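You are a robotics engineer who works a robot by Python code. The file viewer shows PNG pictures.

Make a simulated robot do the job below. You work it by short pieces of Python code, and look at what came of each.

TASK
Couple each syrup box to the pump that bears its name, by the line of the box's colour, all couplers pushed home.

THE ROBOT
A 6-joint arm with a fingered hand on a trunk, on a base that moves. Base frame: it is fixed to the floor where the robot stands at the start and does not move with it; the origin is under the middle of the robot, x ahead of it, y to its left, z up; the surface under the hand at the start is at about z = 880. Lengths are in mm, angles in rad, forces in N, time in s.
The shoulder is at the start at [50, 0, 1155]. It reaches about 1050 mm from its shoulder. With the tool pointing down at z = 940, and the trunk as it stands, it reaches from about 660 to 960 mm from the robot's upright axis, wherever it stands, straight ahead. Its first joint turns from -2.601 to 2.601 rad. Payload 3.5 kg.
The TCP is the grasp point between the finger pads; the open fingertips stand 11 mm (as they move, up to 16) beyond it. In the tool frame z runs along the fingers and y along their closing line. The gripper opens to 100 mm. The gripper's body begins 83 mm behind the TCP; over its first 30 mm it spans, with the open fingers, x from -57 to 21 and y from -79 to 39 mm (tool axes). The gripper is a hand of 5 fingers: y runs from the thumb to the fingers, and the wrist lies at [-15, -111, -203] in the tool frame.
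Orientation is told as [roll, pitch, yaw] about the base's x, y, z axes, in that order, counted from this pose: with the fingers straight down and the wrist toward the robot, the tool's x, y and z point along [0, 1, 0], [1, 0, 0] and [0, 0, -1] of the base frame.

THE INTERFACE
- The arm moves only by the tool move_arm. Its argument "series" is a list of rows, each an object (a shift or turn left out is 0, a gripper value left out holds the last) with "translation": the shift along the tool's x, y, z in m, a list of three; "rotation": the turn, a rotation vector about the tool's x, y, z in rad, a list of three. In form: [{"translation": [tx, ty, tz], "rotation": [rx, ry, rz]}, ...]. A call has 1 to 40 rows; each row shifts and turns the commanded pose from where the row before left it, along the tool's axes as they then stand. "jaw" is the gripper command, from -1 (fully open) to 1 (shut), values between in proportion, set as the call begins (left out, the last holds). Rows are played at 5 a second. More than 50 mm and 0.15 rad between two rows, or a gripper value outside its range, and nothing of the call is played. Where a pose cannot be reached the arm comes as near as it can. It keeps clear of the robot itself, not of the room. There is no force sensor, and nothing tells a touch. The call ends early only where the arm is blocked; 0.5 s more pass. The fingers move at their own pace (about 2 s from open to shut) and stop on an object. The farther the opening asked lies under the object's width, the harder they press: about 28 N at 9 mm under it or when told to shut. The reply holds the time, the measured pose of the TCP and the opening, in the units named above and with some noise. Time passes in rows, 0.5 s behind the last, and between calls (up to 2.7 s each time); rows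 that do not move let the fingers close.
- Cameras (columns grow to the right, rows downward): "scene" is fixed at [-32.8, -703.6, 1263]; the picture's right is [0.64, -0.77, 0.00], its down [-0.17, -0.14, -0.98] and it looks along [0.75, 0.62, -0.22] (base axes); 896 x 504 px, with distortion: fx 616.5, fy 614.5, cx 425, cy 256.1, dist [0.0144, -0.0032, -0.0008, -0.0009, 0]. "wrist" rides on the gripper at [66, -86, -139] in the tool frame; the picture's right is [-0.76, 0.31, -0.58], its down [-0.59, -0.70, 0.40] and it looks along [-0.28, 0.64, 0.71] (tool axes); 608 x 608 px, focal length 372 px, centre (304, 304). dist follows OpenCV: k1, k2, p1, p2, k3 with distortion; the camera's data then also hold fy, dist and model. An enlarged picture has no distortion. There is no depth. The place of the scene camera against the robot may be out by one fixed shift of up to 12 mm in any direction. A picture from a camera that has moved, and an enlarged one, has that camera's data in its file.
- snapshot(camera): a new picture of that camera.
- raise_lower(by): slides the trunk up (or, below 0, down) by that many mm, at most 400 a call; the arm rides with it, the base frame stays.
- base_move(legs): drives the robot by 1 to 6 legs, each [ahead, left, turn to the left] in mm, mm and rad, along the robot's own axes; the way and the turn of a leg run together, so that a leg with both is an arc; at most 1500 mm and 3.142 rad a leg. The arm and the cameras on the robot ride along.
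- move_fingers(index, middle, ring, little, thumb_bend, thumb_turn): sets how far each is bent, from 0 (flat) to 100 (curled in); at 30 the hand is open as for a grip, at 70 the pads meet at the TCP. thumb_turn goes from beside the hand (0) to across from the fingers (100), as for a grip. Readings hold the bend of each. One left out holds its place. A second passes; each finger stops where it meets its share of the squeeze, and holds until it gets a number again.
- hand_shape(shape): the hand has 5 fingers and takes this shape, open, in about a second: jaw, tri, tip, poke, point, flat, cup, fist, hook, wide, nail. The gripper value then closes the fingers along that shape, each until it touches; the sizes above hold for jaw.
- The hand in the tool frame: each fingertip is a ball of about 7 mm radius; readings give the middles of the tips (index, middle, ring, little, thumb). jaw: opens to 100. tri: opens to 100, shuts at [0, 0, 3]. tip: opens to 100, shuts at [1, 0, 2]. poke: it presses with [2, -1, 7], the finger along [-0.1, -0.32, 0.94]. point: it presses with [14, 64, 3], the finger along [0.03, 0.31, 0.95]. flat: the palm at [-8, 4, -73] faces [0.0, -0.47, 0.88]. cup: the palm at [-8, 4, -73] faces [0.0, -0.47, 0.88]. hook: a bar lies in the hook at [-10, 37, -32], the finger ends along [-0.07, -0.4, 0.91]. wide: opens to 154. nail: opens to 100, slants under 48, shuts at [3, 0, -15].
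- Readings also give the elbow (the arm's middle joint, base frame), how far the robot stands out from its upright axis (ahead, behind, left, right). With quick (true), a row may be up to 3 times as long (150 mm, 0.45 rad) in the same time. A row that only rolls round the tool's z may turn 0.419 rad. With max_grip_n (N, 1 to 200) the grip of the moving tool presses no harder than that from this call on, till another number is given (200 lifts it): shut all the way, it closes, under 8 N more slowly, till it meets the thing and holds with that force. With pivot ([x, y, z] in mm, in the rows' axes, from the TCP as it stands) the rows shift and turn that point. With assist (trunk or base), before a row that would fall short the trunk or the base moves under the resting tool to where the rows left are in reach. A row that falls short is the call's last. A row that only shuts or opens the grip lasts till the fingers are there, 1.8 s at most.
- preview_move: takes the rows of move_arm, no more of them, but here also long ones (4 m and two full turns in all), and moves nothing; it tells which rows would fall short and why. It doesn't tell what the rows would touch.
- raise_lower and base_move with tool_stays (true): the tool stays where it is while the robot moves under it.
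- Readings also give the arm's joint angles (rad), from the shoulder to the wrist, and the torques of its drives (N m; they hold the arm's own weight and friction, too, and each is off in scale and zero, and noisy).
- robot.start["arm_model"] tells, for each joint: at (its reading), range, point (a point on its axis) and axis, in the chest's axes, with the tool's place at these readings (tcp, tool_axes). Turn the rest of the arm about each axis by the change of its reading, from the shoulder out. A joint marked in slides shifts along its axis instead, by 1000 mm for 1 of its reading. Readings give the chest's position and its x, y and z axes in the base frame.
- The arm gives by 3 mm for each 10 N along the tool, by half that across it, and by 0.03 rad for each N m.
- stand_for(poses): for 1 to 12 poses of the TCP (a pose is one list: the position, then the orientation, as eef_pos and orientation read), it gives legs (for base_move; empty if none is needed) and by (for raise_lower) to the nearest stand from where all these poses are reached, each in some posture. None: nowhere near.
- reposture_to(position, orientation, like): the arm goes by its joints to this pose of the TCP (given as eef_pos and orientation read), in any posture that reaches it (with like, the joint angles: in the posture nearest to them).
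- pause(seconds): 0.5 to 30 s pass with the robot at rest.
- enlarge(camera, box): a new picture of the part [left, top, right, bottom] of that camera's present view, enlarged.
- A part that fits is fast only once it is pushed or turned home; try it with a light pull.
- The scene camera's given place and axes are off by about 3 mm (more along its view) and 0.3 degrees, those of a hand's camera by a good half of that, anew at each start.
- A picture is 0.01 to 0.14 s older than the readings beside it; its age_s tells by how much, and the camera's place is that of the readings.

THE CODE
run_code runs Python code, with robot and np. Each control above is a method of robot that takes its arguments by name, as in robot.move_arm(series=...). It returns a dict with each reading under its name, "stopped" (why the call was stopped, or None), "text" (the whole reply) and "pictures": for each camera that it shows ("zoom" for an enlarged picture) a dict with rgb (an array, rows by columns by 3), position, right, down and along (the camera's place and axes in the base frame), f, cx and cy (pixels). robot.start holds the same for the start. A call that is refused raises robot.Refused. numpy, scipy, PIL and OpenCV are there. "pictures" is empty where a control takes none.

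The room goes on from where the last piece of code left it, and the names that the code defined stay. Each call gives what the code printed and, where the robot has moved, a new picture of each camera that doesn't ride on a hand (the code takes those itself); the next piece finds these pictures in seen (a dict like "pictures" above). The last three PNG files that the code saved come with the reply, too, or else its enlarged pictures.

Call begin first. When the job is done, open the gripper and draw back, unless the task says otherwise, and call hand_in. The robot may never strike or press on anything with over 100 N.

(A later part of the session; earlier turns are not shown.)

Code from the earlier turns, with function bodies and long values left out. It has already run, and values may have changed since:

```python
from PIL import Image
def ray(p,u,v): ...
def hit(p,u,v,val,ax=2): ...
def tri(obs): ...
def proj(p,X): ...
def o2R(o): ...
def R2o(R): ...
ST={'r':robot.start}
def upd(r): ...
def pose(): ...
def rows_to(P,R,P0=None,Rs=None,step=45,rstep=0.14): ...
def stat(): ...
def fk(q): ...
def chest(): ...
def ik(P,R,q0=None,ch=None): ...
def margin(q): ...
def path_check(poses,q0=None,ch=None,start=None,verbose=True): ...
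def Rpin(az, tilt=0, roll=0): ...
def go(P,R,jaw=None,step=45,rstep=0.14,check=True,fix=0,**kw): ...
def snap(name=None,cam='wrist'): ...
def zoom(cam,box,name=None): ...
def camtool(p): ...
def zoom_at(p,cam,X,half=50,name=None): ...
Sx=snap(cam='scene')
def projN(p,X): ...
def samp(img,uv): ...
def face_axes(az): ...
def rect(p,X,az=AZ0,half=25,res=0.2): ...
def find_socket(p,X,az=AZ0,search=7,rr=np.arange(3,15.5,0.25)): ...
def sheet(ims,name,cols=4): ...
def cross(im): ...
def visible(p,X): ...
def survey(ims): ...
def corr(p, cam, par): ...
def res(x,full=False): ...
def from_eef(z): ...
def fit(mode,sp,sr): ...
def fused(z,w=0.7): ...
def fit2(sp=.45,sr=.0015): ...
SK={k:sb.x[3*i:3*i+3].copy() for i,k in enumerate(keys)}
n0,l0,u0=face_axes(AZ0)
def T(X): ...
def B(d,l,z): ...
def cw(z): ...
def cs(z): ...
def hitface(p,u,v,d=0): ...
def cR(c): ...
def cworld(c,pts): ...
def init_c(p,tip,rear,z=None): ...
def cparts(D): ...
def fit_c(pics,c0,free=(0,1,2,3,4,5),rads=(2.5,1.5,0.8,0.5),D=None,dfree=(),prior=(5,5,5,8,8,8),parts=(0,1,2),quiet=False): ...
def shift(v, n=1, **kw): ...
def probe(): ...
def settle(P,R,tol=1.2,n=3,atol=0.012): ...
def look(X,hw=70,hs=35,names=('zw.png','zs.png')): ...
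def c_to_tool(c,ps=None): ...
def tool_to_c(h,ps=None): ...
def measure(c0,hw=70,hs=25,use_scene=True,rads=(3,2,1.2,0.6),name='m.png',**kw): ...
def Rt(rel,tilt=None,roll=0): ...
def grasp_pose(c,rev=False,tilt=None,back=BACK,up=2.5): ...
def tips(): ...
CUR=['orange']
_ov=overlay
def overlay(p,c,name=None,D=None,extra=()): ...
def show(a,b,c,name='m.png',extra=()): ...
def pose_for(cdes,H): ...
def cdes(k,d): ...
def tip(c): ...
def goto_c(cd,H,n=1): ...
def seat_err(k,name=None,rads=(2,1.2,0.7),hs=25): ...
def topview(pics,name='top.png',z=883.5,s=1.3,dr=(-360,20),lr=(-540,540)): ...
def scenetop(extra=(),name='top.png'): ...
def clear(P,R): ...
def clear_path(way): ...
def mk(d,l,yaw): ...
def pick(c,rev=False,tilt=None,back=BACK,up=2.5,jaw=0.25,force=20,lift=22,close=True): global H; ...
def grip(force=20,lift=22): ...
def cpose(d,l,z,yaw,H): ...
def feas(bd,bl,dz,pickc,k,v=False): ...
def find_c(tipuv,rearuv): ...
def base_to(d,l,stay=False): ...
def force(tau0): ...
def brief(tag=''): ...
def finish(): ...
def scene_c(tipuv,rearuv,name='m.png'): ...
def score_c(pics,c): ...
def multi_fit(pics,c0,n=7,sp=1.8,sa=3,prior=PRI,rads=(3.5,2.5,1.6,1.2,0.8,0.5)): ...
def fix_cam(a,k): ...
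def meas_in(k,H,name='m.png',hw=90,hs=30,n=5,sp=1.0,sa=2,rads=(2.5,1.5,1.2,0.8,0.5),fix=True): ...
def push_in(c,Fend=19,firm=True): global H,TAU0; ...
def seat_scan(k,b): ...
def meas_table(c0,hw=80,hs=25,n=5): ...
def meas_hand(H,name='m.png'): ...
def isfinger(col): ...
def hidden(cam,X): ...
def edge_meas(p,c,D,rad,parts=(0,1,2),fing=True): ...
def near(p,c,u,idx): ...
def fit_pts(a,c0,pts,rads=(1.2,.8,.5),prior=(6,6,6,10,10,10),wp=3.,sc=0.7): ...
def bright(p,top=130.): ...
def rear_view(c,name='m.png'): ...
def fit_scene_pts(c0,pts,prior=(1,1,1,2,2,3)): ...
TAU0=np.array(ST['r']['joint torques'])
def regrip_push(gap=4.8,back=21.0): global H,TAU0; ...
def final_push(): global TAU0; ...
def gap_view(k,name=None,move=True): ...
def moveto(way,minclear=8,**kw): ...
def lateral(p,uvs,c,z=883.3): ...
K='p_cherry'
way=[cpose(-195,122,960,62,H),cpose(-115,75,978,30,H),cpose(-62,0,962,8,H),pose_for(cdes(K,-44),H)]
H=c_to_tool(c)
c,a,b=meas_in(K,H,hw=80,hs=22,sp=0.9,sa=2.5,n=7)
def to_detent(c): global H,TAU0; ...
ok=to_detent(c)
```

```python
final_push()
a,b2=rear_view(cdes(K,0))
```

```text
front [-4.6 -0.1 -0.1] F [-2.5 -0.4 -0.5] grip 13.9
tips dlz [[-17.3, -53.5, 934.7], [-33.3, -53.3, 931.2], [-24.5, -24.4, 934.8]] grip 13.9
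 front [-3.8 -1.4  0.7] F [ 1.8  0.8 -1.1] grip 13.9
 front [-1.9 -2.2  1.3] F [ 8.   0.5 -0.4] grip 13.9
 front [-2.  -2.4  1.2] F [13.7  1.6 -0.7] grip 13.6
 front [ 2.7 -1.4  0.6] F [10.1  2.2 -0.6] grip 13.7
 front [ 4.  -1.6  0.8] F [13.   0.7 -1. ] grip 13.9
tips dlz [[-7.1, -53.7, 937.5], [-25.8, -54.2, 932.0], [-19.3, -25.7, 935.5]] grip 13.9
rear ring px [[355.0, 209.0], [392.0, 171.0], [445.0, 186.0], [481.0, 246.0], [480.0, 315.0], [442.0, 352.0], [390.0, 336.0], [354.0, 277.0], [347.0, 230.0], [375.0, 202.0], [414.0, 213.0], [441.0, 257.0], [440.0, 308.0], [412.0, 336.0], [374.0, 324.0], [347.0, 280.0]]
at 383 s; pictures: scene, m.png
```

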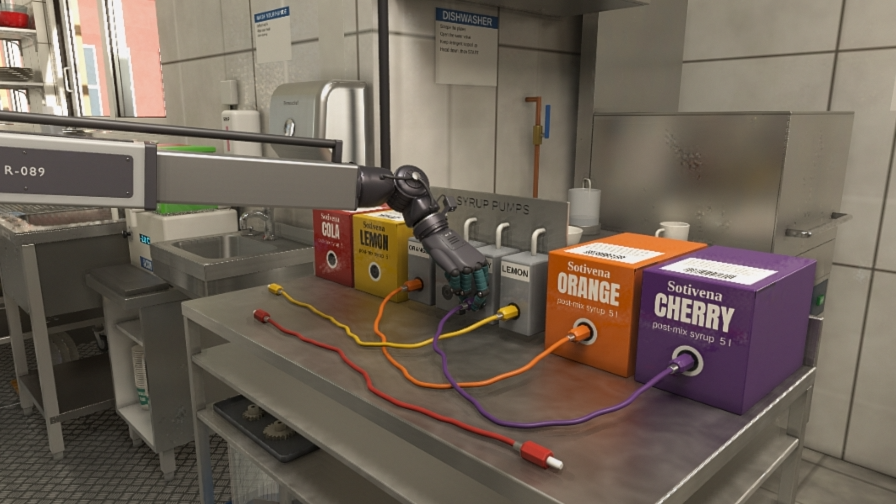

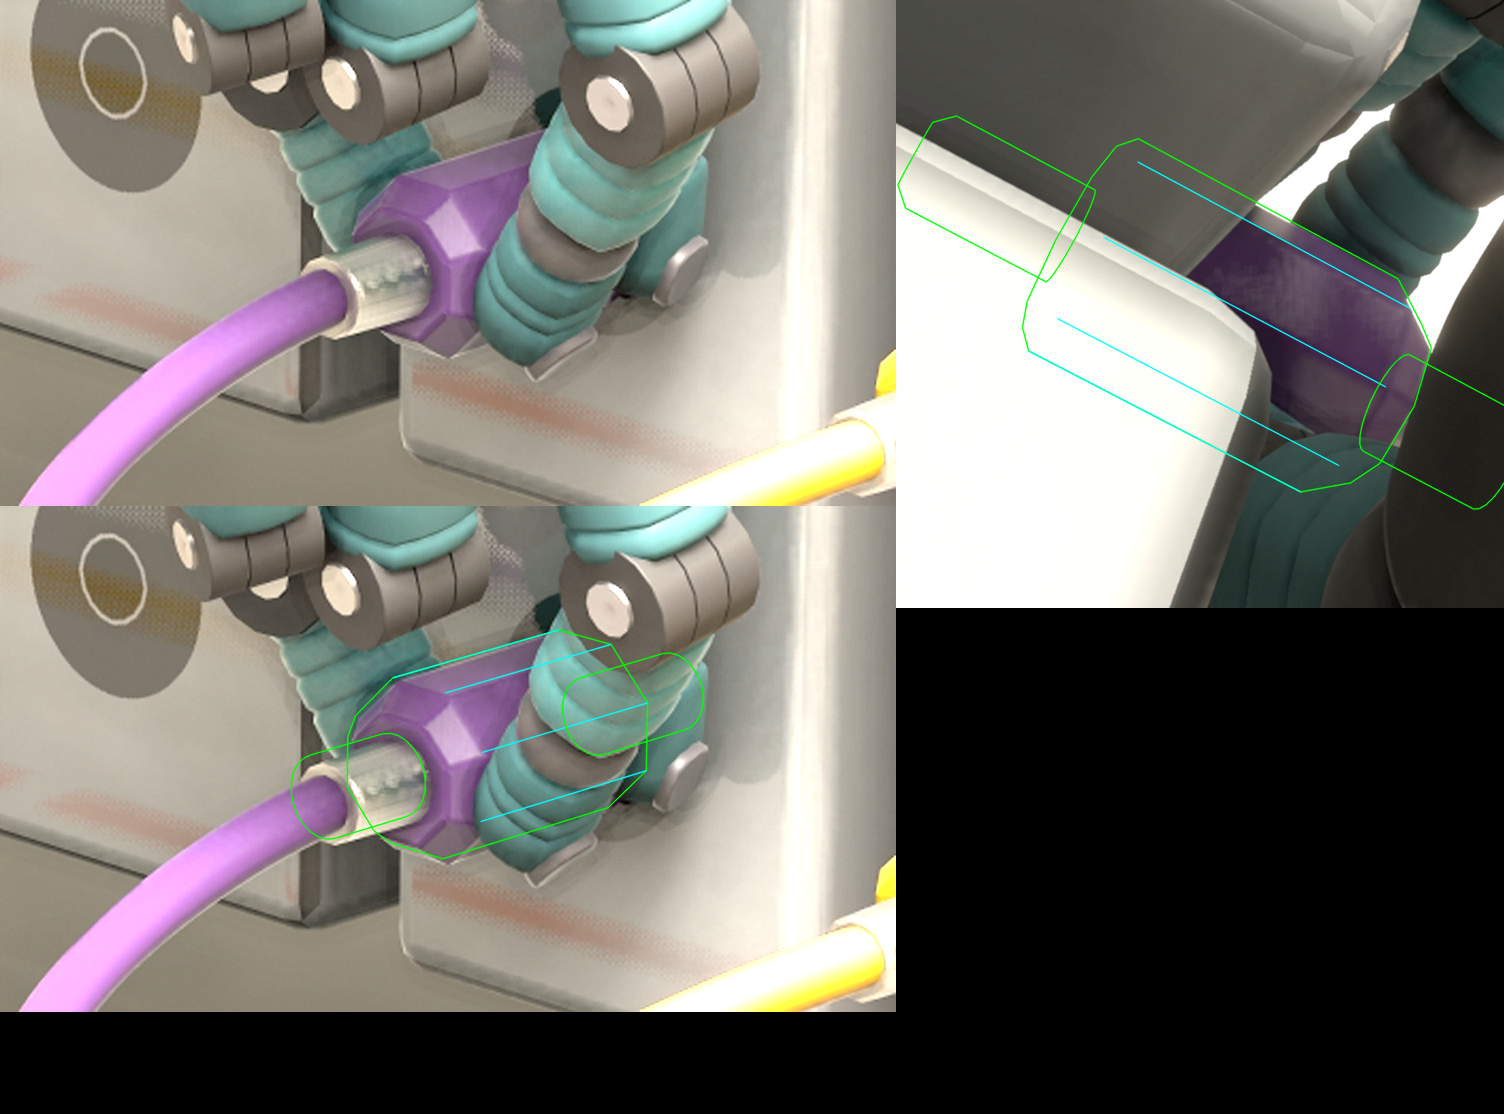

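```python
def finish():
    for i in range(9):
        shift((-3,0,0),2);fr,F=brief('pull')
        if F[0]<-5: break
    for i in range(4):
        shift((3.5,0,0),2);fr,F=brief('press')
        if F[0]>7: break
    shift((-np.clip((F[0]-3)/1.8,0,5),0,0),2);brief('ease')
    upd(robot.move_arm(series=[{}],jaw=0.3))
    shift((-6,0,12),2);shift((-35,0,45),3);upd(robot.pause(seconds=0.5))
    g=gap_view(K,move=False);b=cs(zoom_at(cs(Sx),'scene',SK[K]-20*n0,half=18))
    S=np.zeros((608,608+896,3),np.uint8);S[:,:608]=g['rgb'];S[:506,608:]=_ov(b,cdes(K,0));Image.fromarray(S).save('g.png')
finish()
CUR[0]='yellow'
moveto([(B(-110,100,1040),Rt(20)),(B(-120,330,1020),Rt(70))]);scenetop()
c0=scene_c((269,286),(283,292))
```

```text
pull front [ 3.6 -1.6  0.9] F [ 9.   0.8 -1.4] grip 13.9
pull front [ 3.8 -1.5  0.2] F [ 3.5 -0.2 -1.3] grip 13.9
pull front [ 1.2 -1.   1.1] F [-2.   1.1 -2.8] grip 14.0
pull front [-1.1  0.1 -0.5] F [-7.2  0.2 -2.8] grip 14.0
press front [ 0.  -0.3  1.2] F [-1.6 -1.4 -2.3] grip 13.1
press front [ 2.6 -2.6  1.2] F [ 6.3  0.  -1. ] grip 12.4
press front [ 2.8 -1.8  0.1] F [11.5 -0.3 -1.4] grip 12.4
ease front [ 1.4 -2.3  1.5] F [ 2.   0.9 -2.5] grip 13.5
init [-143.77   442.668  889.7  ] 87.88915642693811
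fit n [93] med res 0.09 dlz [-146.395  438.5    889.7  ] ypr [87.699  0.     0.   ]
at 396 s; pictures: scene, g.png, top.png, m.png
```

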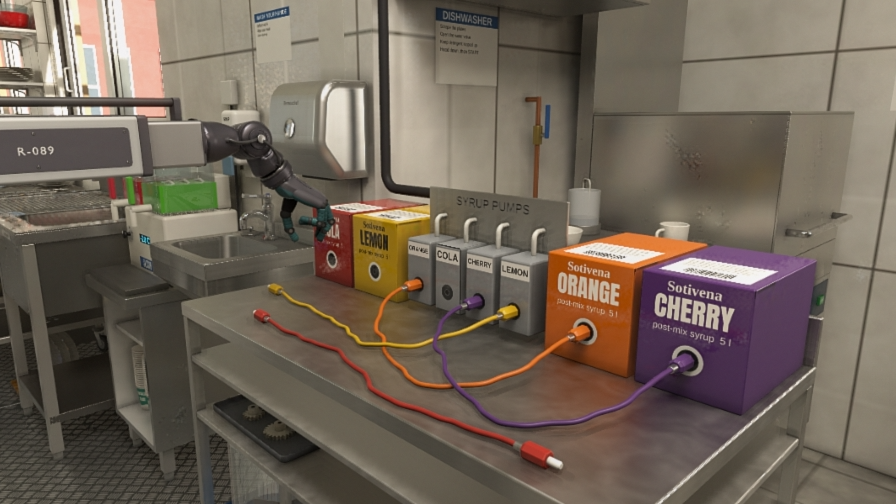

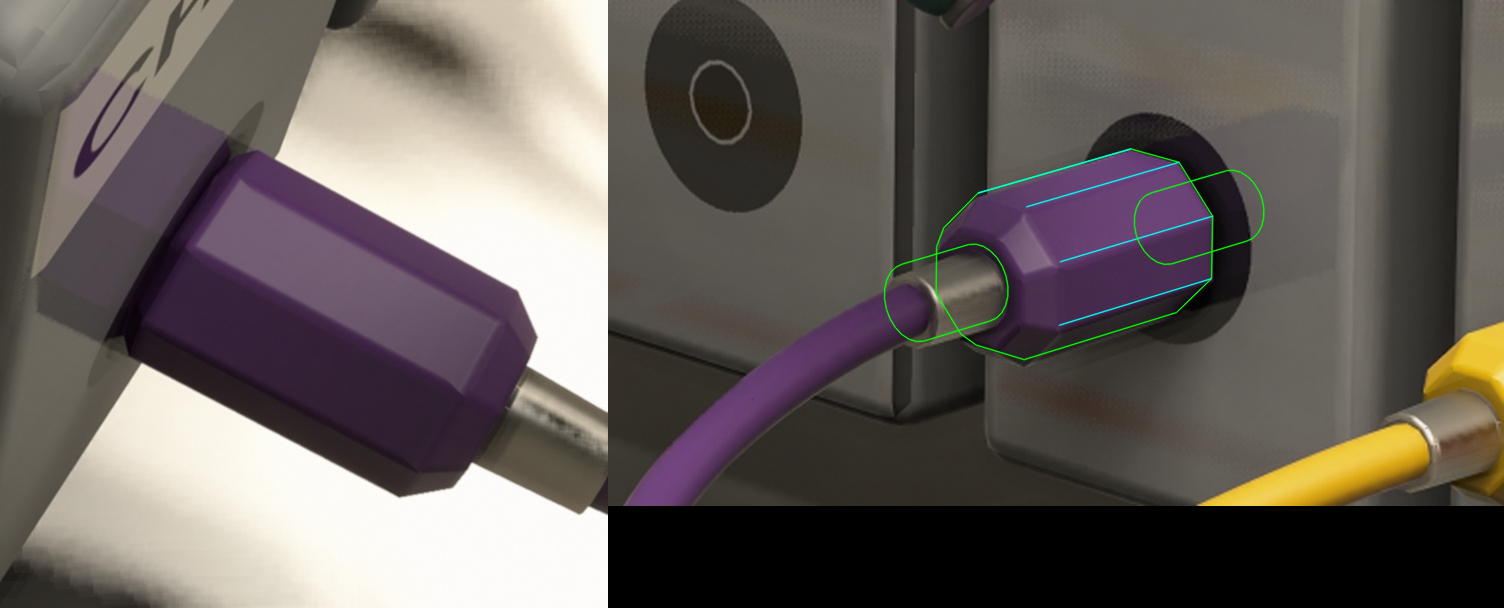

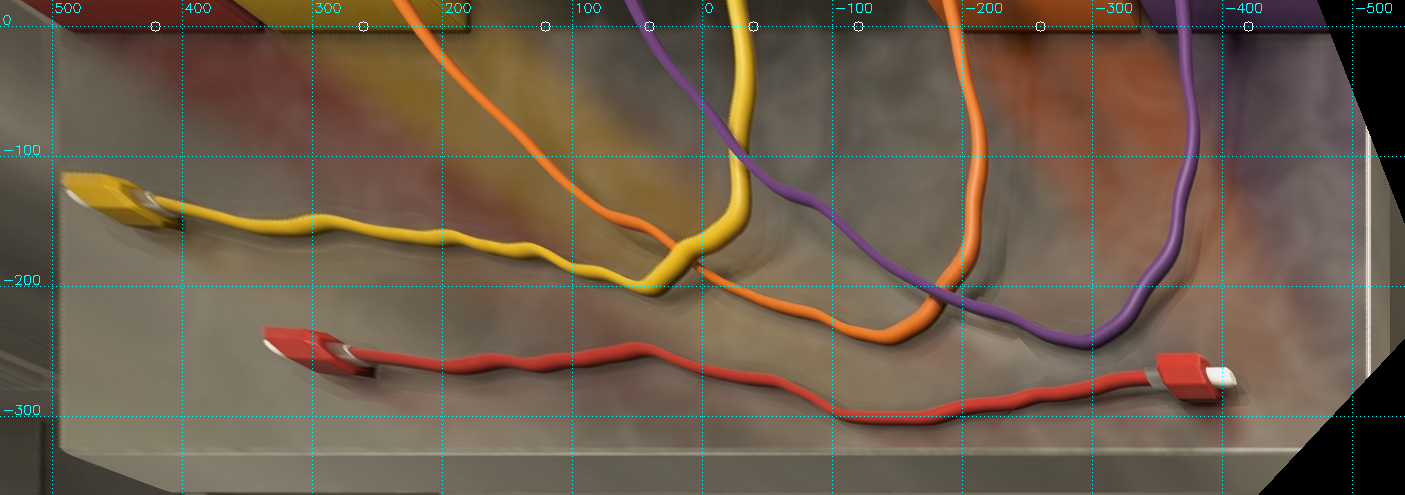

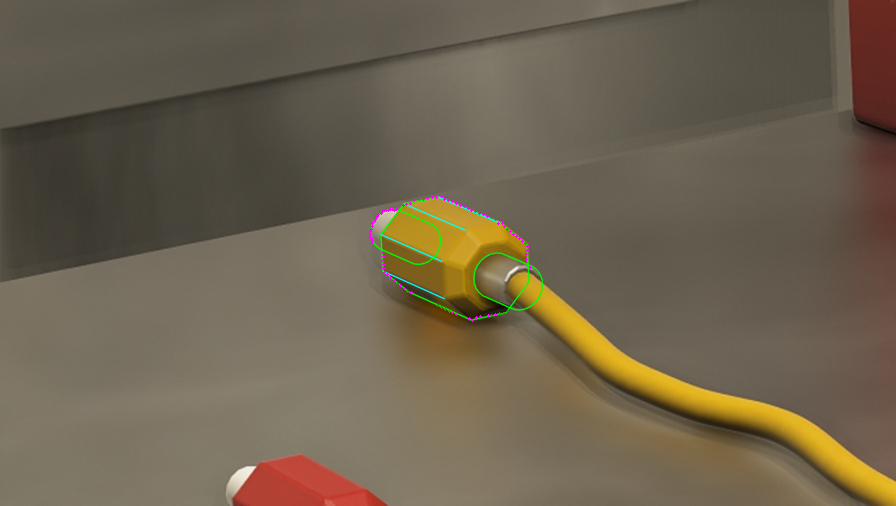

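```python
P,R=grasp_pose(c0,back=20,tilt=12)
moveto([(P+[0,0,55]-8*n0,R)]);upd(robot.pause(seconds=0.5))
cYL,a,b=meas_table(c0,n=5,hw=90)
```

```text
scores [186, 184, 183, 182, 180]
fit n [165, 99] med res 0.11 dlz [-146.421  438.671  889.555] ypr [87.926 -0.23   0.257]
at 398 s; pictures: scene, m.png
```

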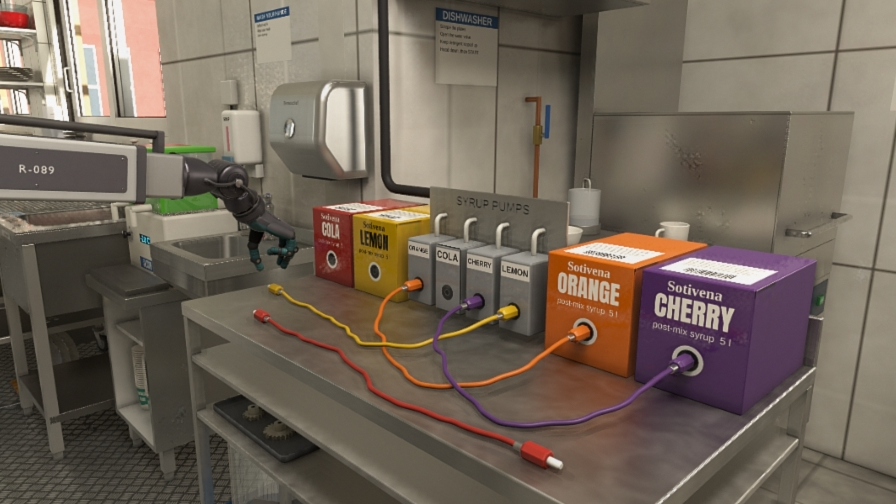

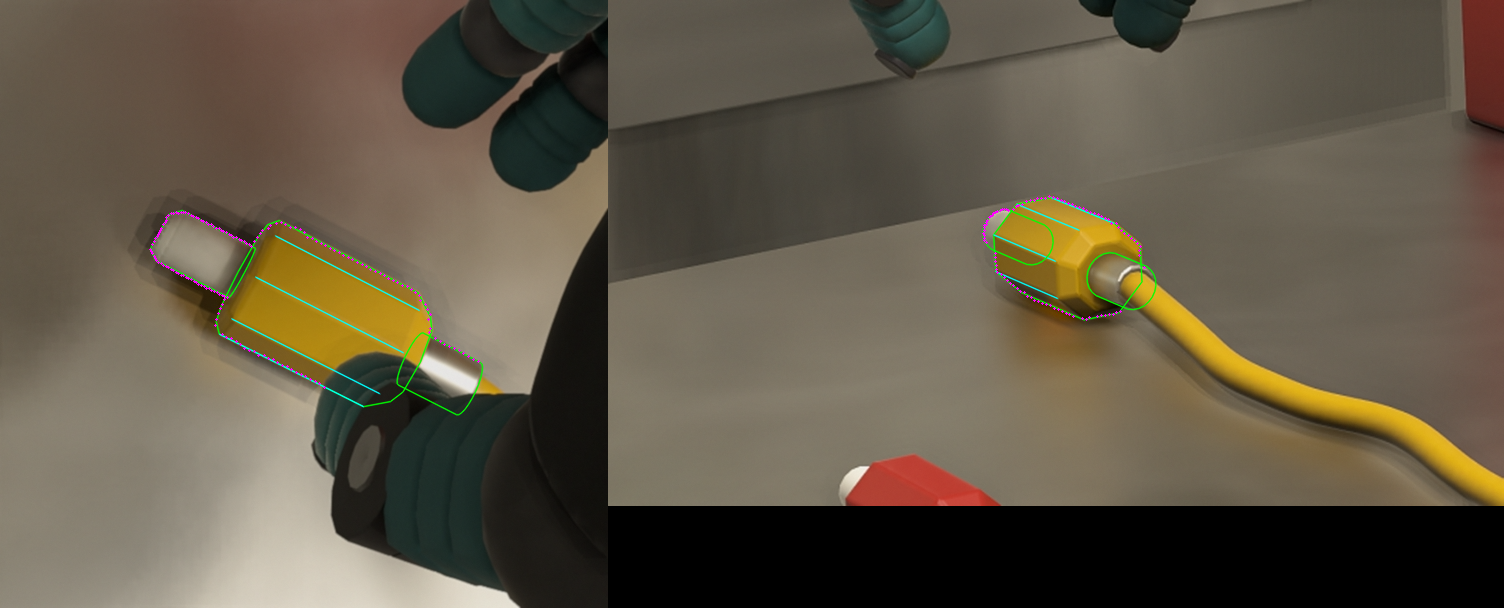

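```python
pick(cYL,back=19.5,tilt=12,up=2.3,jaw=0.3,force=20,lift=25);H[0][1]-=2
H=meas_hand(H);print(H[1])
K='b_lemon'
way=[cpose(-110,415,945,55,H),cpose(-62,340,945,15,H),pose_for(cdes(K,-46),H)]
print(clear_path(way));path_check(way+[pose_for(cdes(K,3),H)])
```

```text
clear at grasp (98.3, 6)
at [-147.861  418.437  918.3  ] err [-0.734 -0.747  0.3  ] ang 0.002
tips dlz [[-124.3, 428.1, 892.5], [-125.3, 410.9, 889.1], [-174.8, 422.3, 891.9]] grip 36.5
dtau -3.0 err [-2.023  0.706  2.3  ]
tips dlz [[-136.7, 429.2, 892.6], [-136.6, 412.1, 889.6], [-166.5, 421.5, 893.3]] grip 12.9
tips dlz [[-136.0, 426.6, 915.9], [-135.3, 410.2, 912.0], [-166.1, 419.1, 914.9]] grip 13.4
scores [145, 142, 141, 113, 112, 89]
fit n [144, 31] med res 0.07 dlz [-148.565  436.695  913.12 ] ypr [86.353  2.257  0.434]
inhand [16.859 -0.862  7.751] ypr [-1.438  2.513 -0.11 ] grip 13.4
[[ 0.985  0.025  0.169]
 [ 0.025 -1.     0.002]
 [ 0.169  0.003 -0.986]]
(31.7, 0)
[775.122 354.371 949.798] q [-0.067  1.459  0.     0.087 -0.423 -0.915  0.999] margin 0.33 minq5 0.75
[807.004 284.433 949.798] q [-0.053  1.473  0.     0.168 -0.653 -1.291  1.645] margin 0.52 minq5 1.00
[812.765 207.988 939.306] q [ 0.042  1.462  0.     0.204 -0.668 -1.385  1.786] margin 0.62 minq5 1.34
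[861.392 201.955 939.306] q [ 0.047  1.47   0.     0.252 -0.667 -1.387  1.777] margin 0.40 minq5 1.39
at 405 s; pictures: scene, m.png
```

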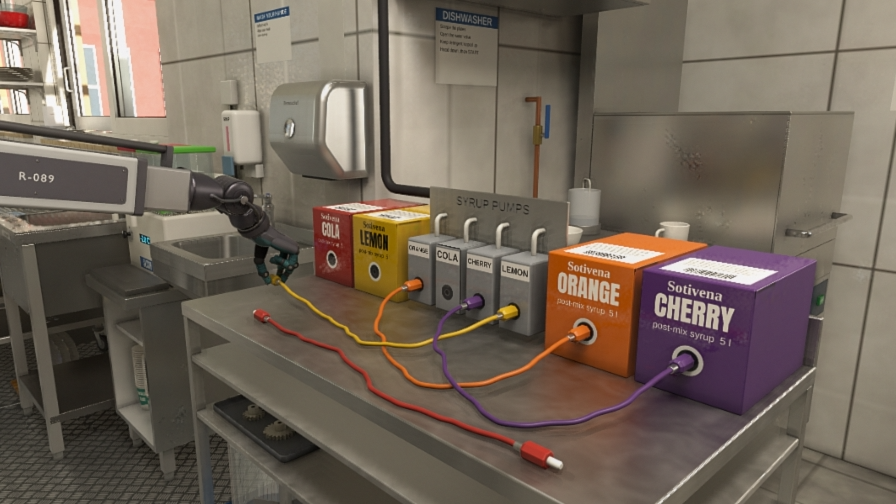

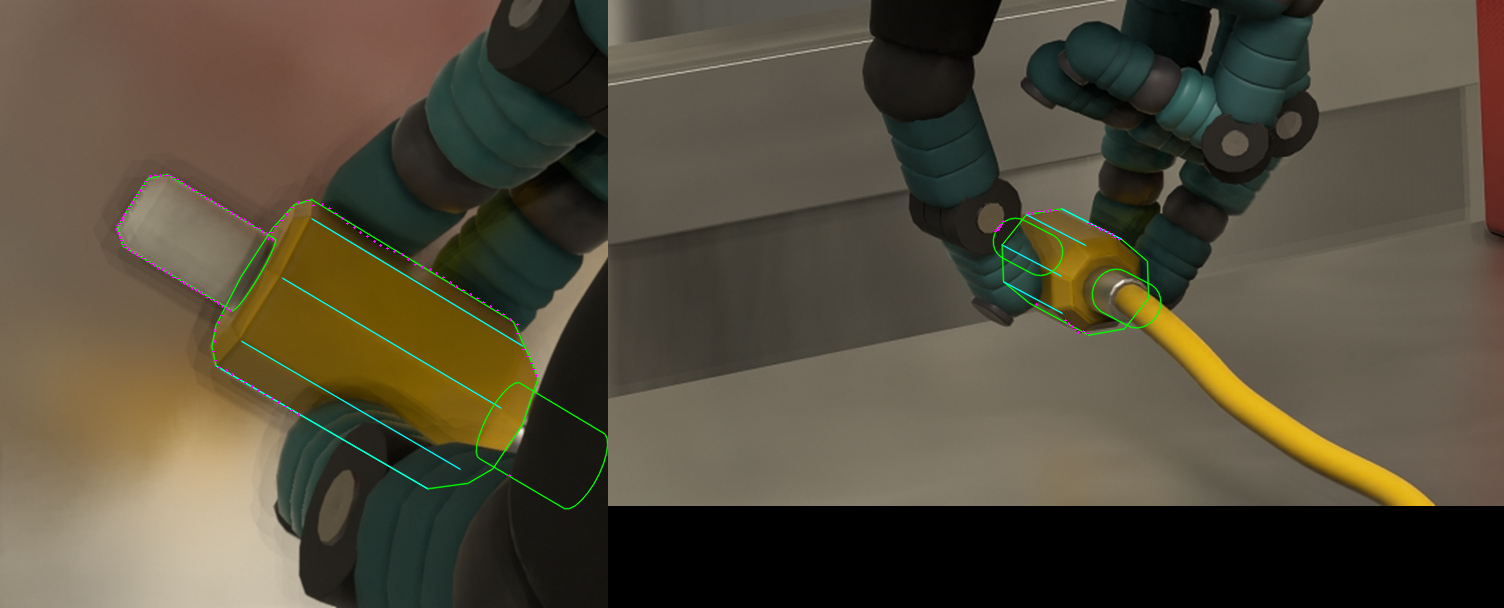

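```python
moveto(way,step=22,rstep=0.1);tips()
c,a,b=meas_in(K,H,hw=100,hs=24,sp=1.0,sa=3.5,n=8);print(c_to_tool(c)[1])
```

```text
tips dlz [[-54.7, 245.9, 938.0], [-71.7, 244.7, 934.5], [-64.8, 275.1, 937.3]] grip 14.7
cam fix [-0.8  -0.13 -0.05] score -0.048
scores [156, 153, 151, 150, 149, 147, 144, 108]
fit n [148, 56] med res 0.09 dlz [-46.474 259.447 934.964] ypr [-0.161 -0.28   0.387]
tip rel socket dlz [-30.548  -0.855   0.378] pred [-29.636  -1.183   0.28 ] grip 14.7 inhand [15.987 -1.231  7.484]
[[ 0.985  0.026  0.17 ]
 [ 0.026 -1.     0.004]
 [ 0.17   0.001 -0.985]]
at 410 s; pictures: scene, m.png
```

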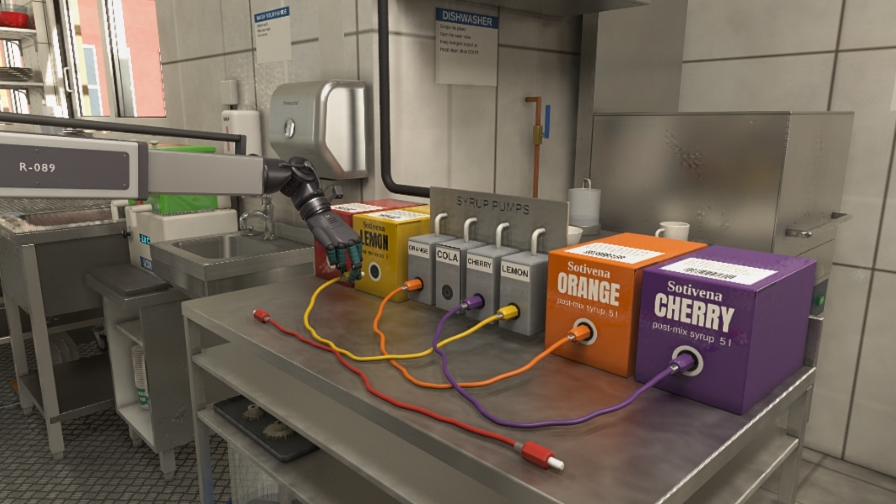

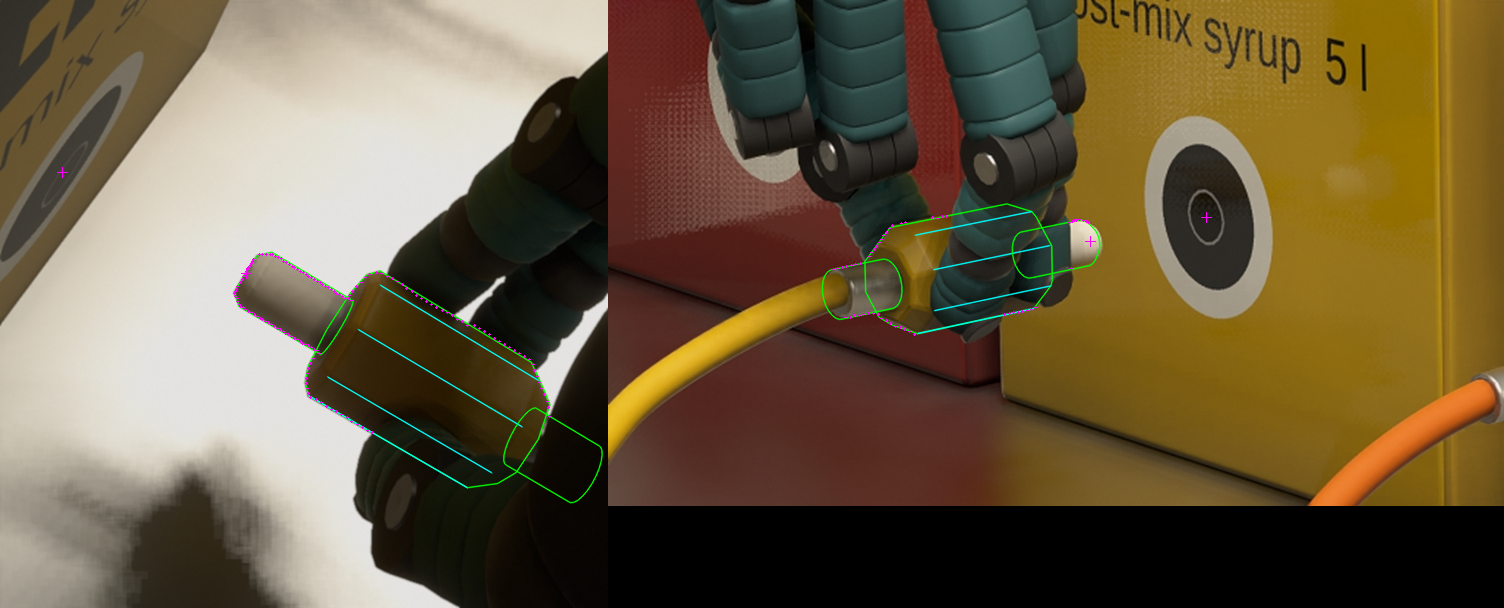

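```python
H=c_to_tool(c);goto_c(cdes(K,-21.5),H)
c,a,b=meas_in(K,H,hw=80,hs=20,sp=0.9,sa=2.5,n=6)
```

```text
scores [143, 142, 141, 140, 139, 73]
fit n [138, 64] med res 0.08 dlz [-21.375 261.397 933.792] ypr [ 0.905 -0.136 -0.017]
tip rel socket dlz [-5.452  1.392 -0.754] pred [-6.221  0.834 -0.866] grip 14.7 inhand [16.794 -1.579  7.417]
at 411 s; pictures: scene, m.png
```

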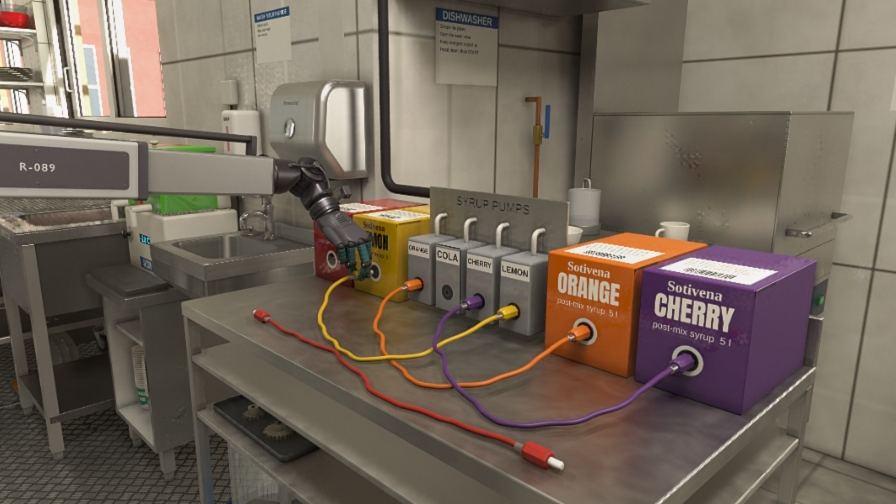

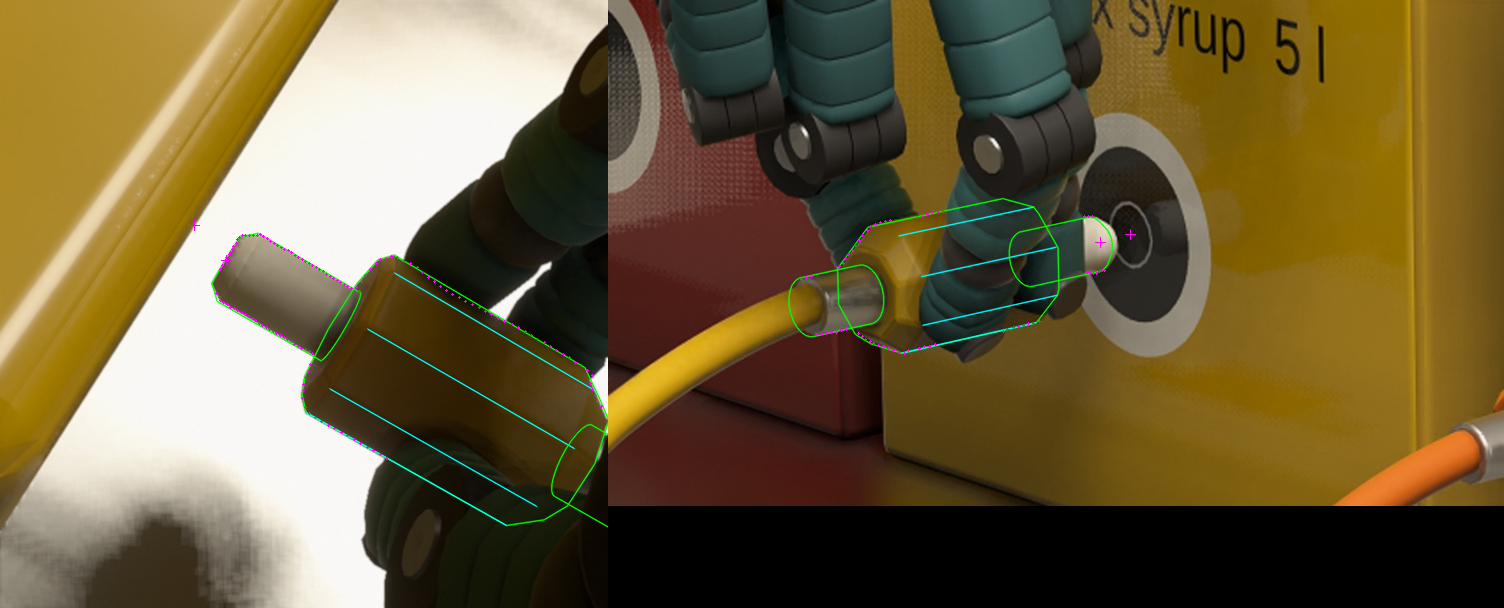

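```python
ok=to_detent(c);print(ok)
if ok: regrip_push()
a,b2=rear_view(cdes(K,-4.8))
```

```text
front [-15.   -1.2   1.3] F [-0.8  0.1  0.1] grip 14.7
 front [-11.6  -1.6   0.8] F [1.2 0.4 0.2] grip 13.5
 front [-10.3   0.5  -0.1] F [ 4.3  0.7 -0.1] grip 13.6
 front [-7.  -0.3 -0.9] F [3.8 0.7 0.8] grip 13.8
 front [-6.4  0.5  0.1] F [ 8.4 -0.2  0.4] grip 13.8
True
 front [-6.4  0.5  0.1] F [ 8.4 -0.2  0.4] grip 13.8
ease front [-7.   0.7 -0.1] F [ 2.4 -1.   0.2] grip 13.8
at [-25.041 260.153 938.4  ] err [ 0.685 -0.604  0.292] ang 0.004
tips dlz [[-15.3, 237.0, 935.5], [-32.9, 236.9, 932.9], [-24.4, 285.0, 935.5]] grip 34.4
rear ring px [[379.0, 216.0], [403.0, 183.0], [440.0, 193.0], [467.0, 242.0], [468.0, 301.0], [444.0, 334.0], [407.0, 323.0], [381.0, 274.0], [367.0, 232.0], [385.0, 207.0], [412.0, 215.0], [432.0, 251.0], [434.0, 295.0], [415.0, 319.0], [388.0, 311.0], [368.0, 275.0]]
at 418 s; pictures: scene, m.png
```

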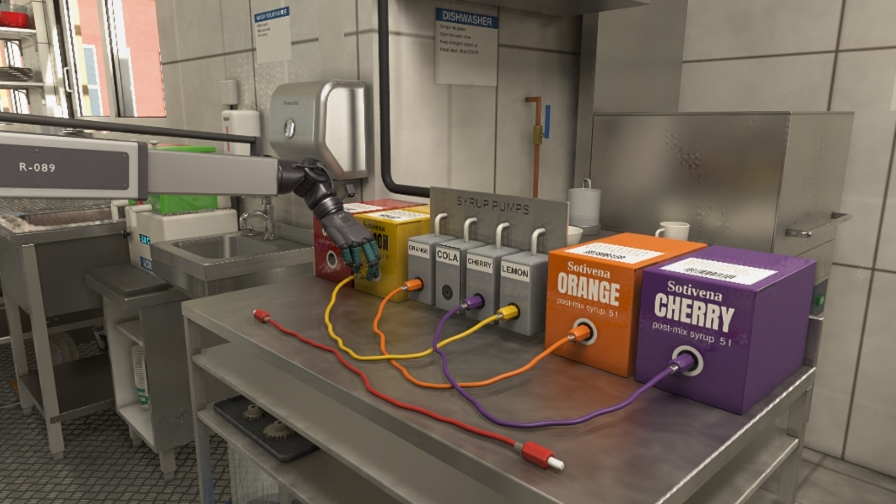

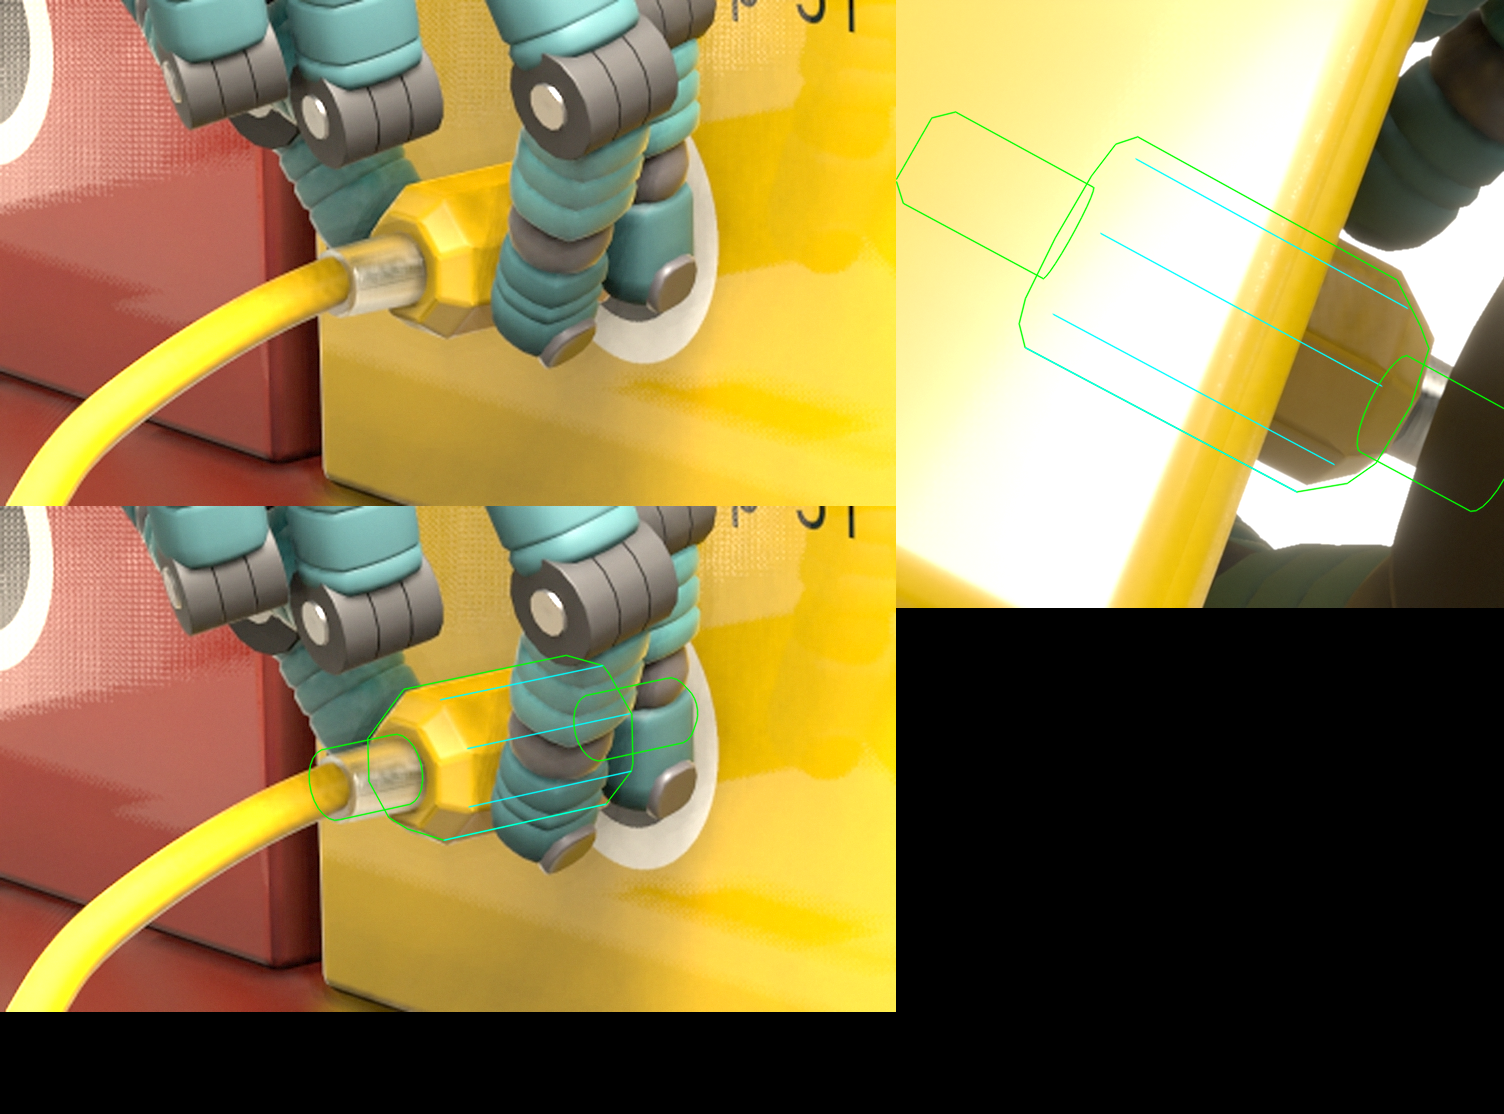

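```python
shift((-1,0,0));H=c_to_tool(cdes(K,-4.8))
final_push()
a,b2=rear_view(cdes(K,0))
```

```text
front [-4.8 -0.   0. ] F [-0.2  0.8  0.1] grip 12.7
tips dlz [[-17.1, 246.2, 936.2], [-33.9, 245.4, 932.6], [-26.1, 274.7, 935.8]] grip 12.7
 front [-4.  -0.6  0.3] F [6.6 1.5 0.9] grip 12.8
 front [-3.5 -1.7  0.2] F [11.1  0.7 -0.8] grip 12.7
 front [-1.6 -1.9  0.4] F [15.7  2.   0.4] grip 14.1
 front [ 2.4 -1.9 -0. ] F [15.   1.7  0. ] grip 14.1
tips dlz [[-9.3, 244.4, 937.8], [-27.2, 244.9, 933.5], [-19.5, 273.1, 936.1]] grip 14.1
rear ring px [[377.0, 210.0], [402.0, 177.0], [438.0, 187.0], [465.0, 236.0], [467.0, 294.0], [442.0, 328.0], [405.0, 316.0], [379.0, 268.0], [366.0, 226.0], [384.0, 201.0], [411.0, 209.0], [431.0, 245.0], [432.0, 289.0], [414.0, 313.0], [387.0, 305.0], [367.0, 269.0]]
at 424 s; pictures: scene, m.png
```

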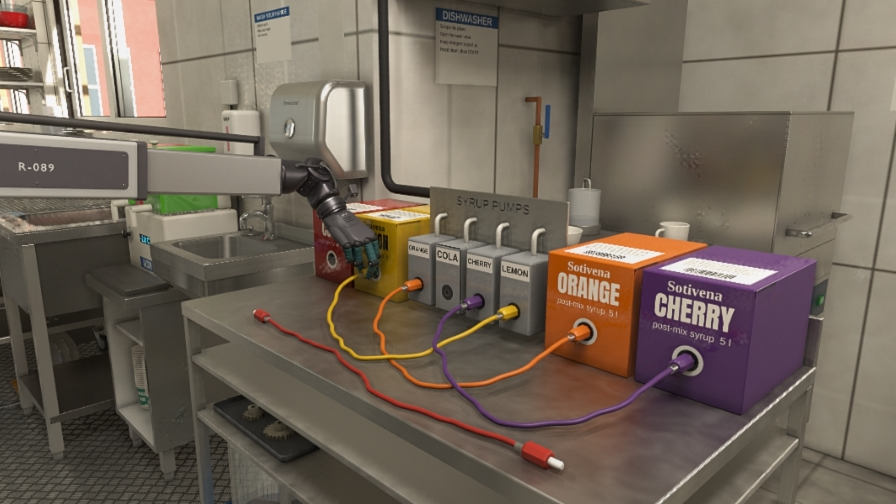

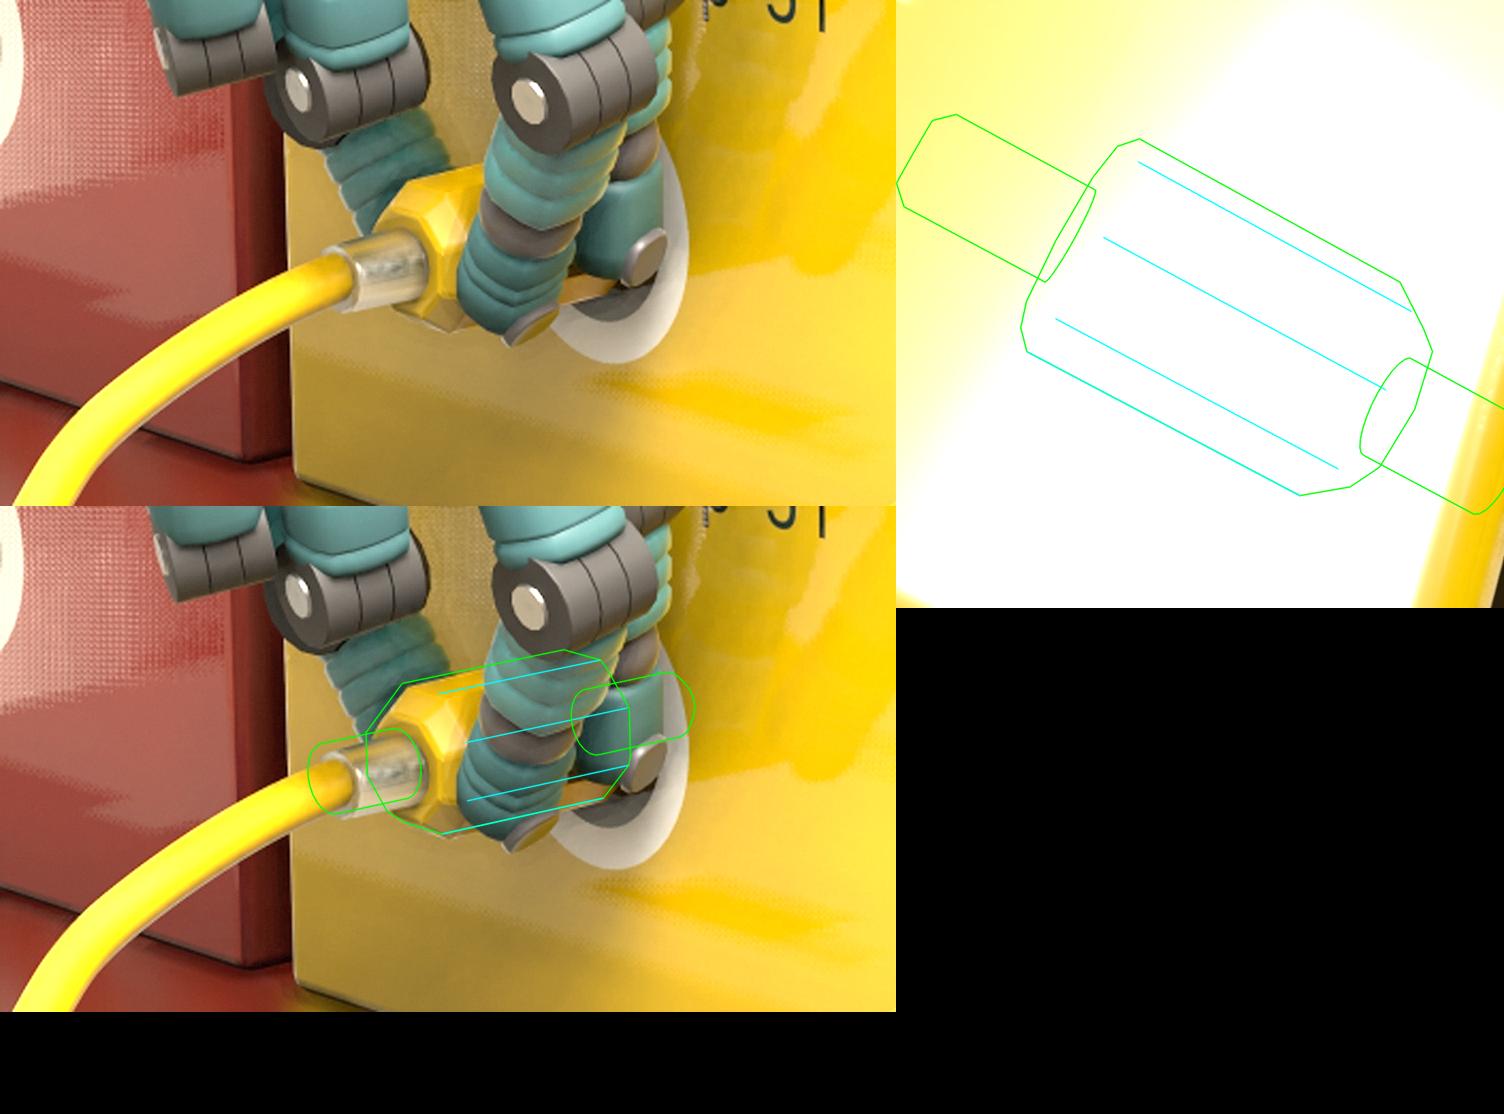

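```python
finish()
CUR[0]='red'
moveto([(B(-130,330,1040),Rt(60))]);scenetop()
c0=scene_c((254,313),(271,320))
```

```text
pull front [ 1.6 -0.6  0.9] F [6.9 1.6 1.4] grip 14.1
pull front [0.7 0.5 0.6] F [-1.2 -1.1 -0.3] grip 13.9
pull front [-1.7 -0.3  0.9] F [-3.4 -0.2  0.9] grip 14.1
pull front [-2.1 -0.1  0.8] F [-8.5 -2.4 -1.1] grip 13.8
press front [-0.5 -0.4 -0.3] F [-2.3 -1.1 -0.1] grip 13.2
press front [-0.4 -0.   0.4] F [ 4.2 -0.9  0.4] grip 13.2
press front [ 1.2 -0.4  0.2] F [ 9.8  0.7 -0. ] grip 13.2
ease front [ 0.9 -0.1  0.5] F [ 1.4  0.3 -2.1] grip 13.2
init [-260.927  287.389  889.7  ] 92.47001997255698
fit n [94] med res 0.04 dlz [-259.413  290.574  889.7  ] ypr [86.269  0.     0.   ]
at 436 s; pictures: scene, g.png, top.png, m.png
```

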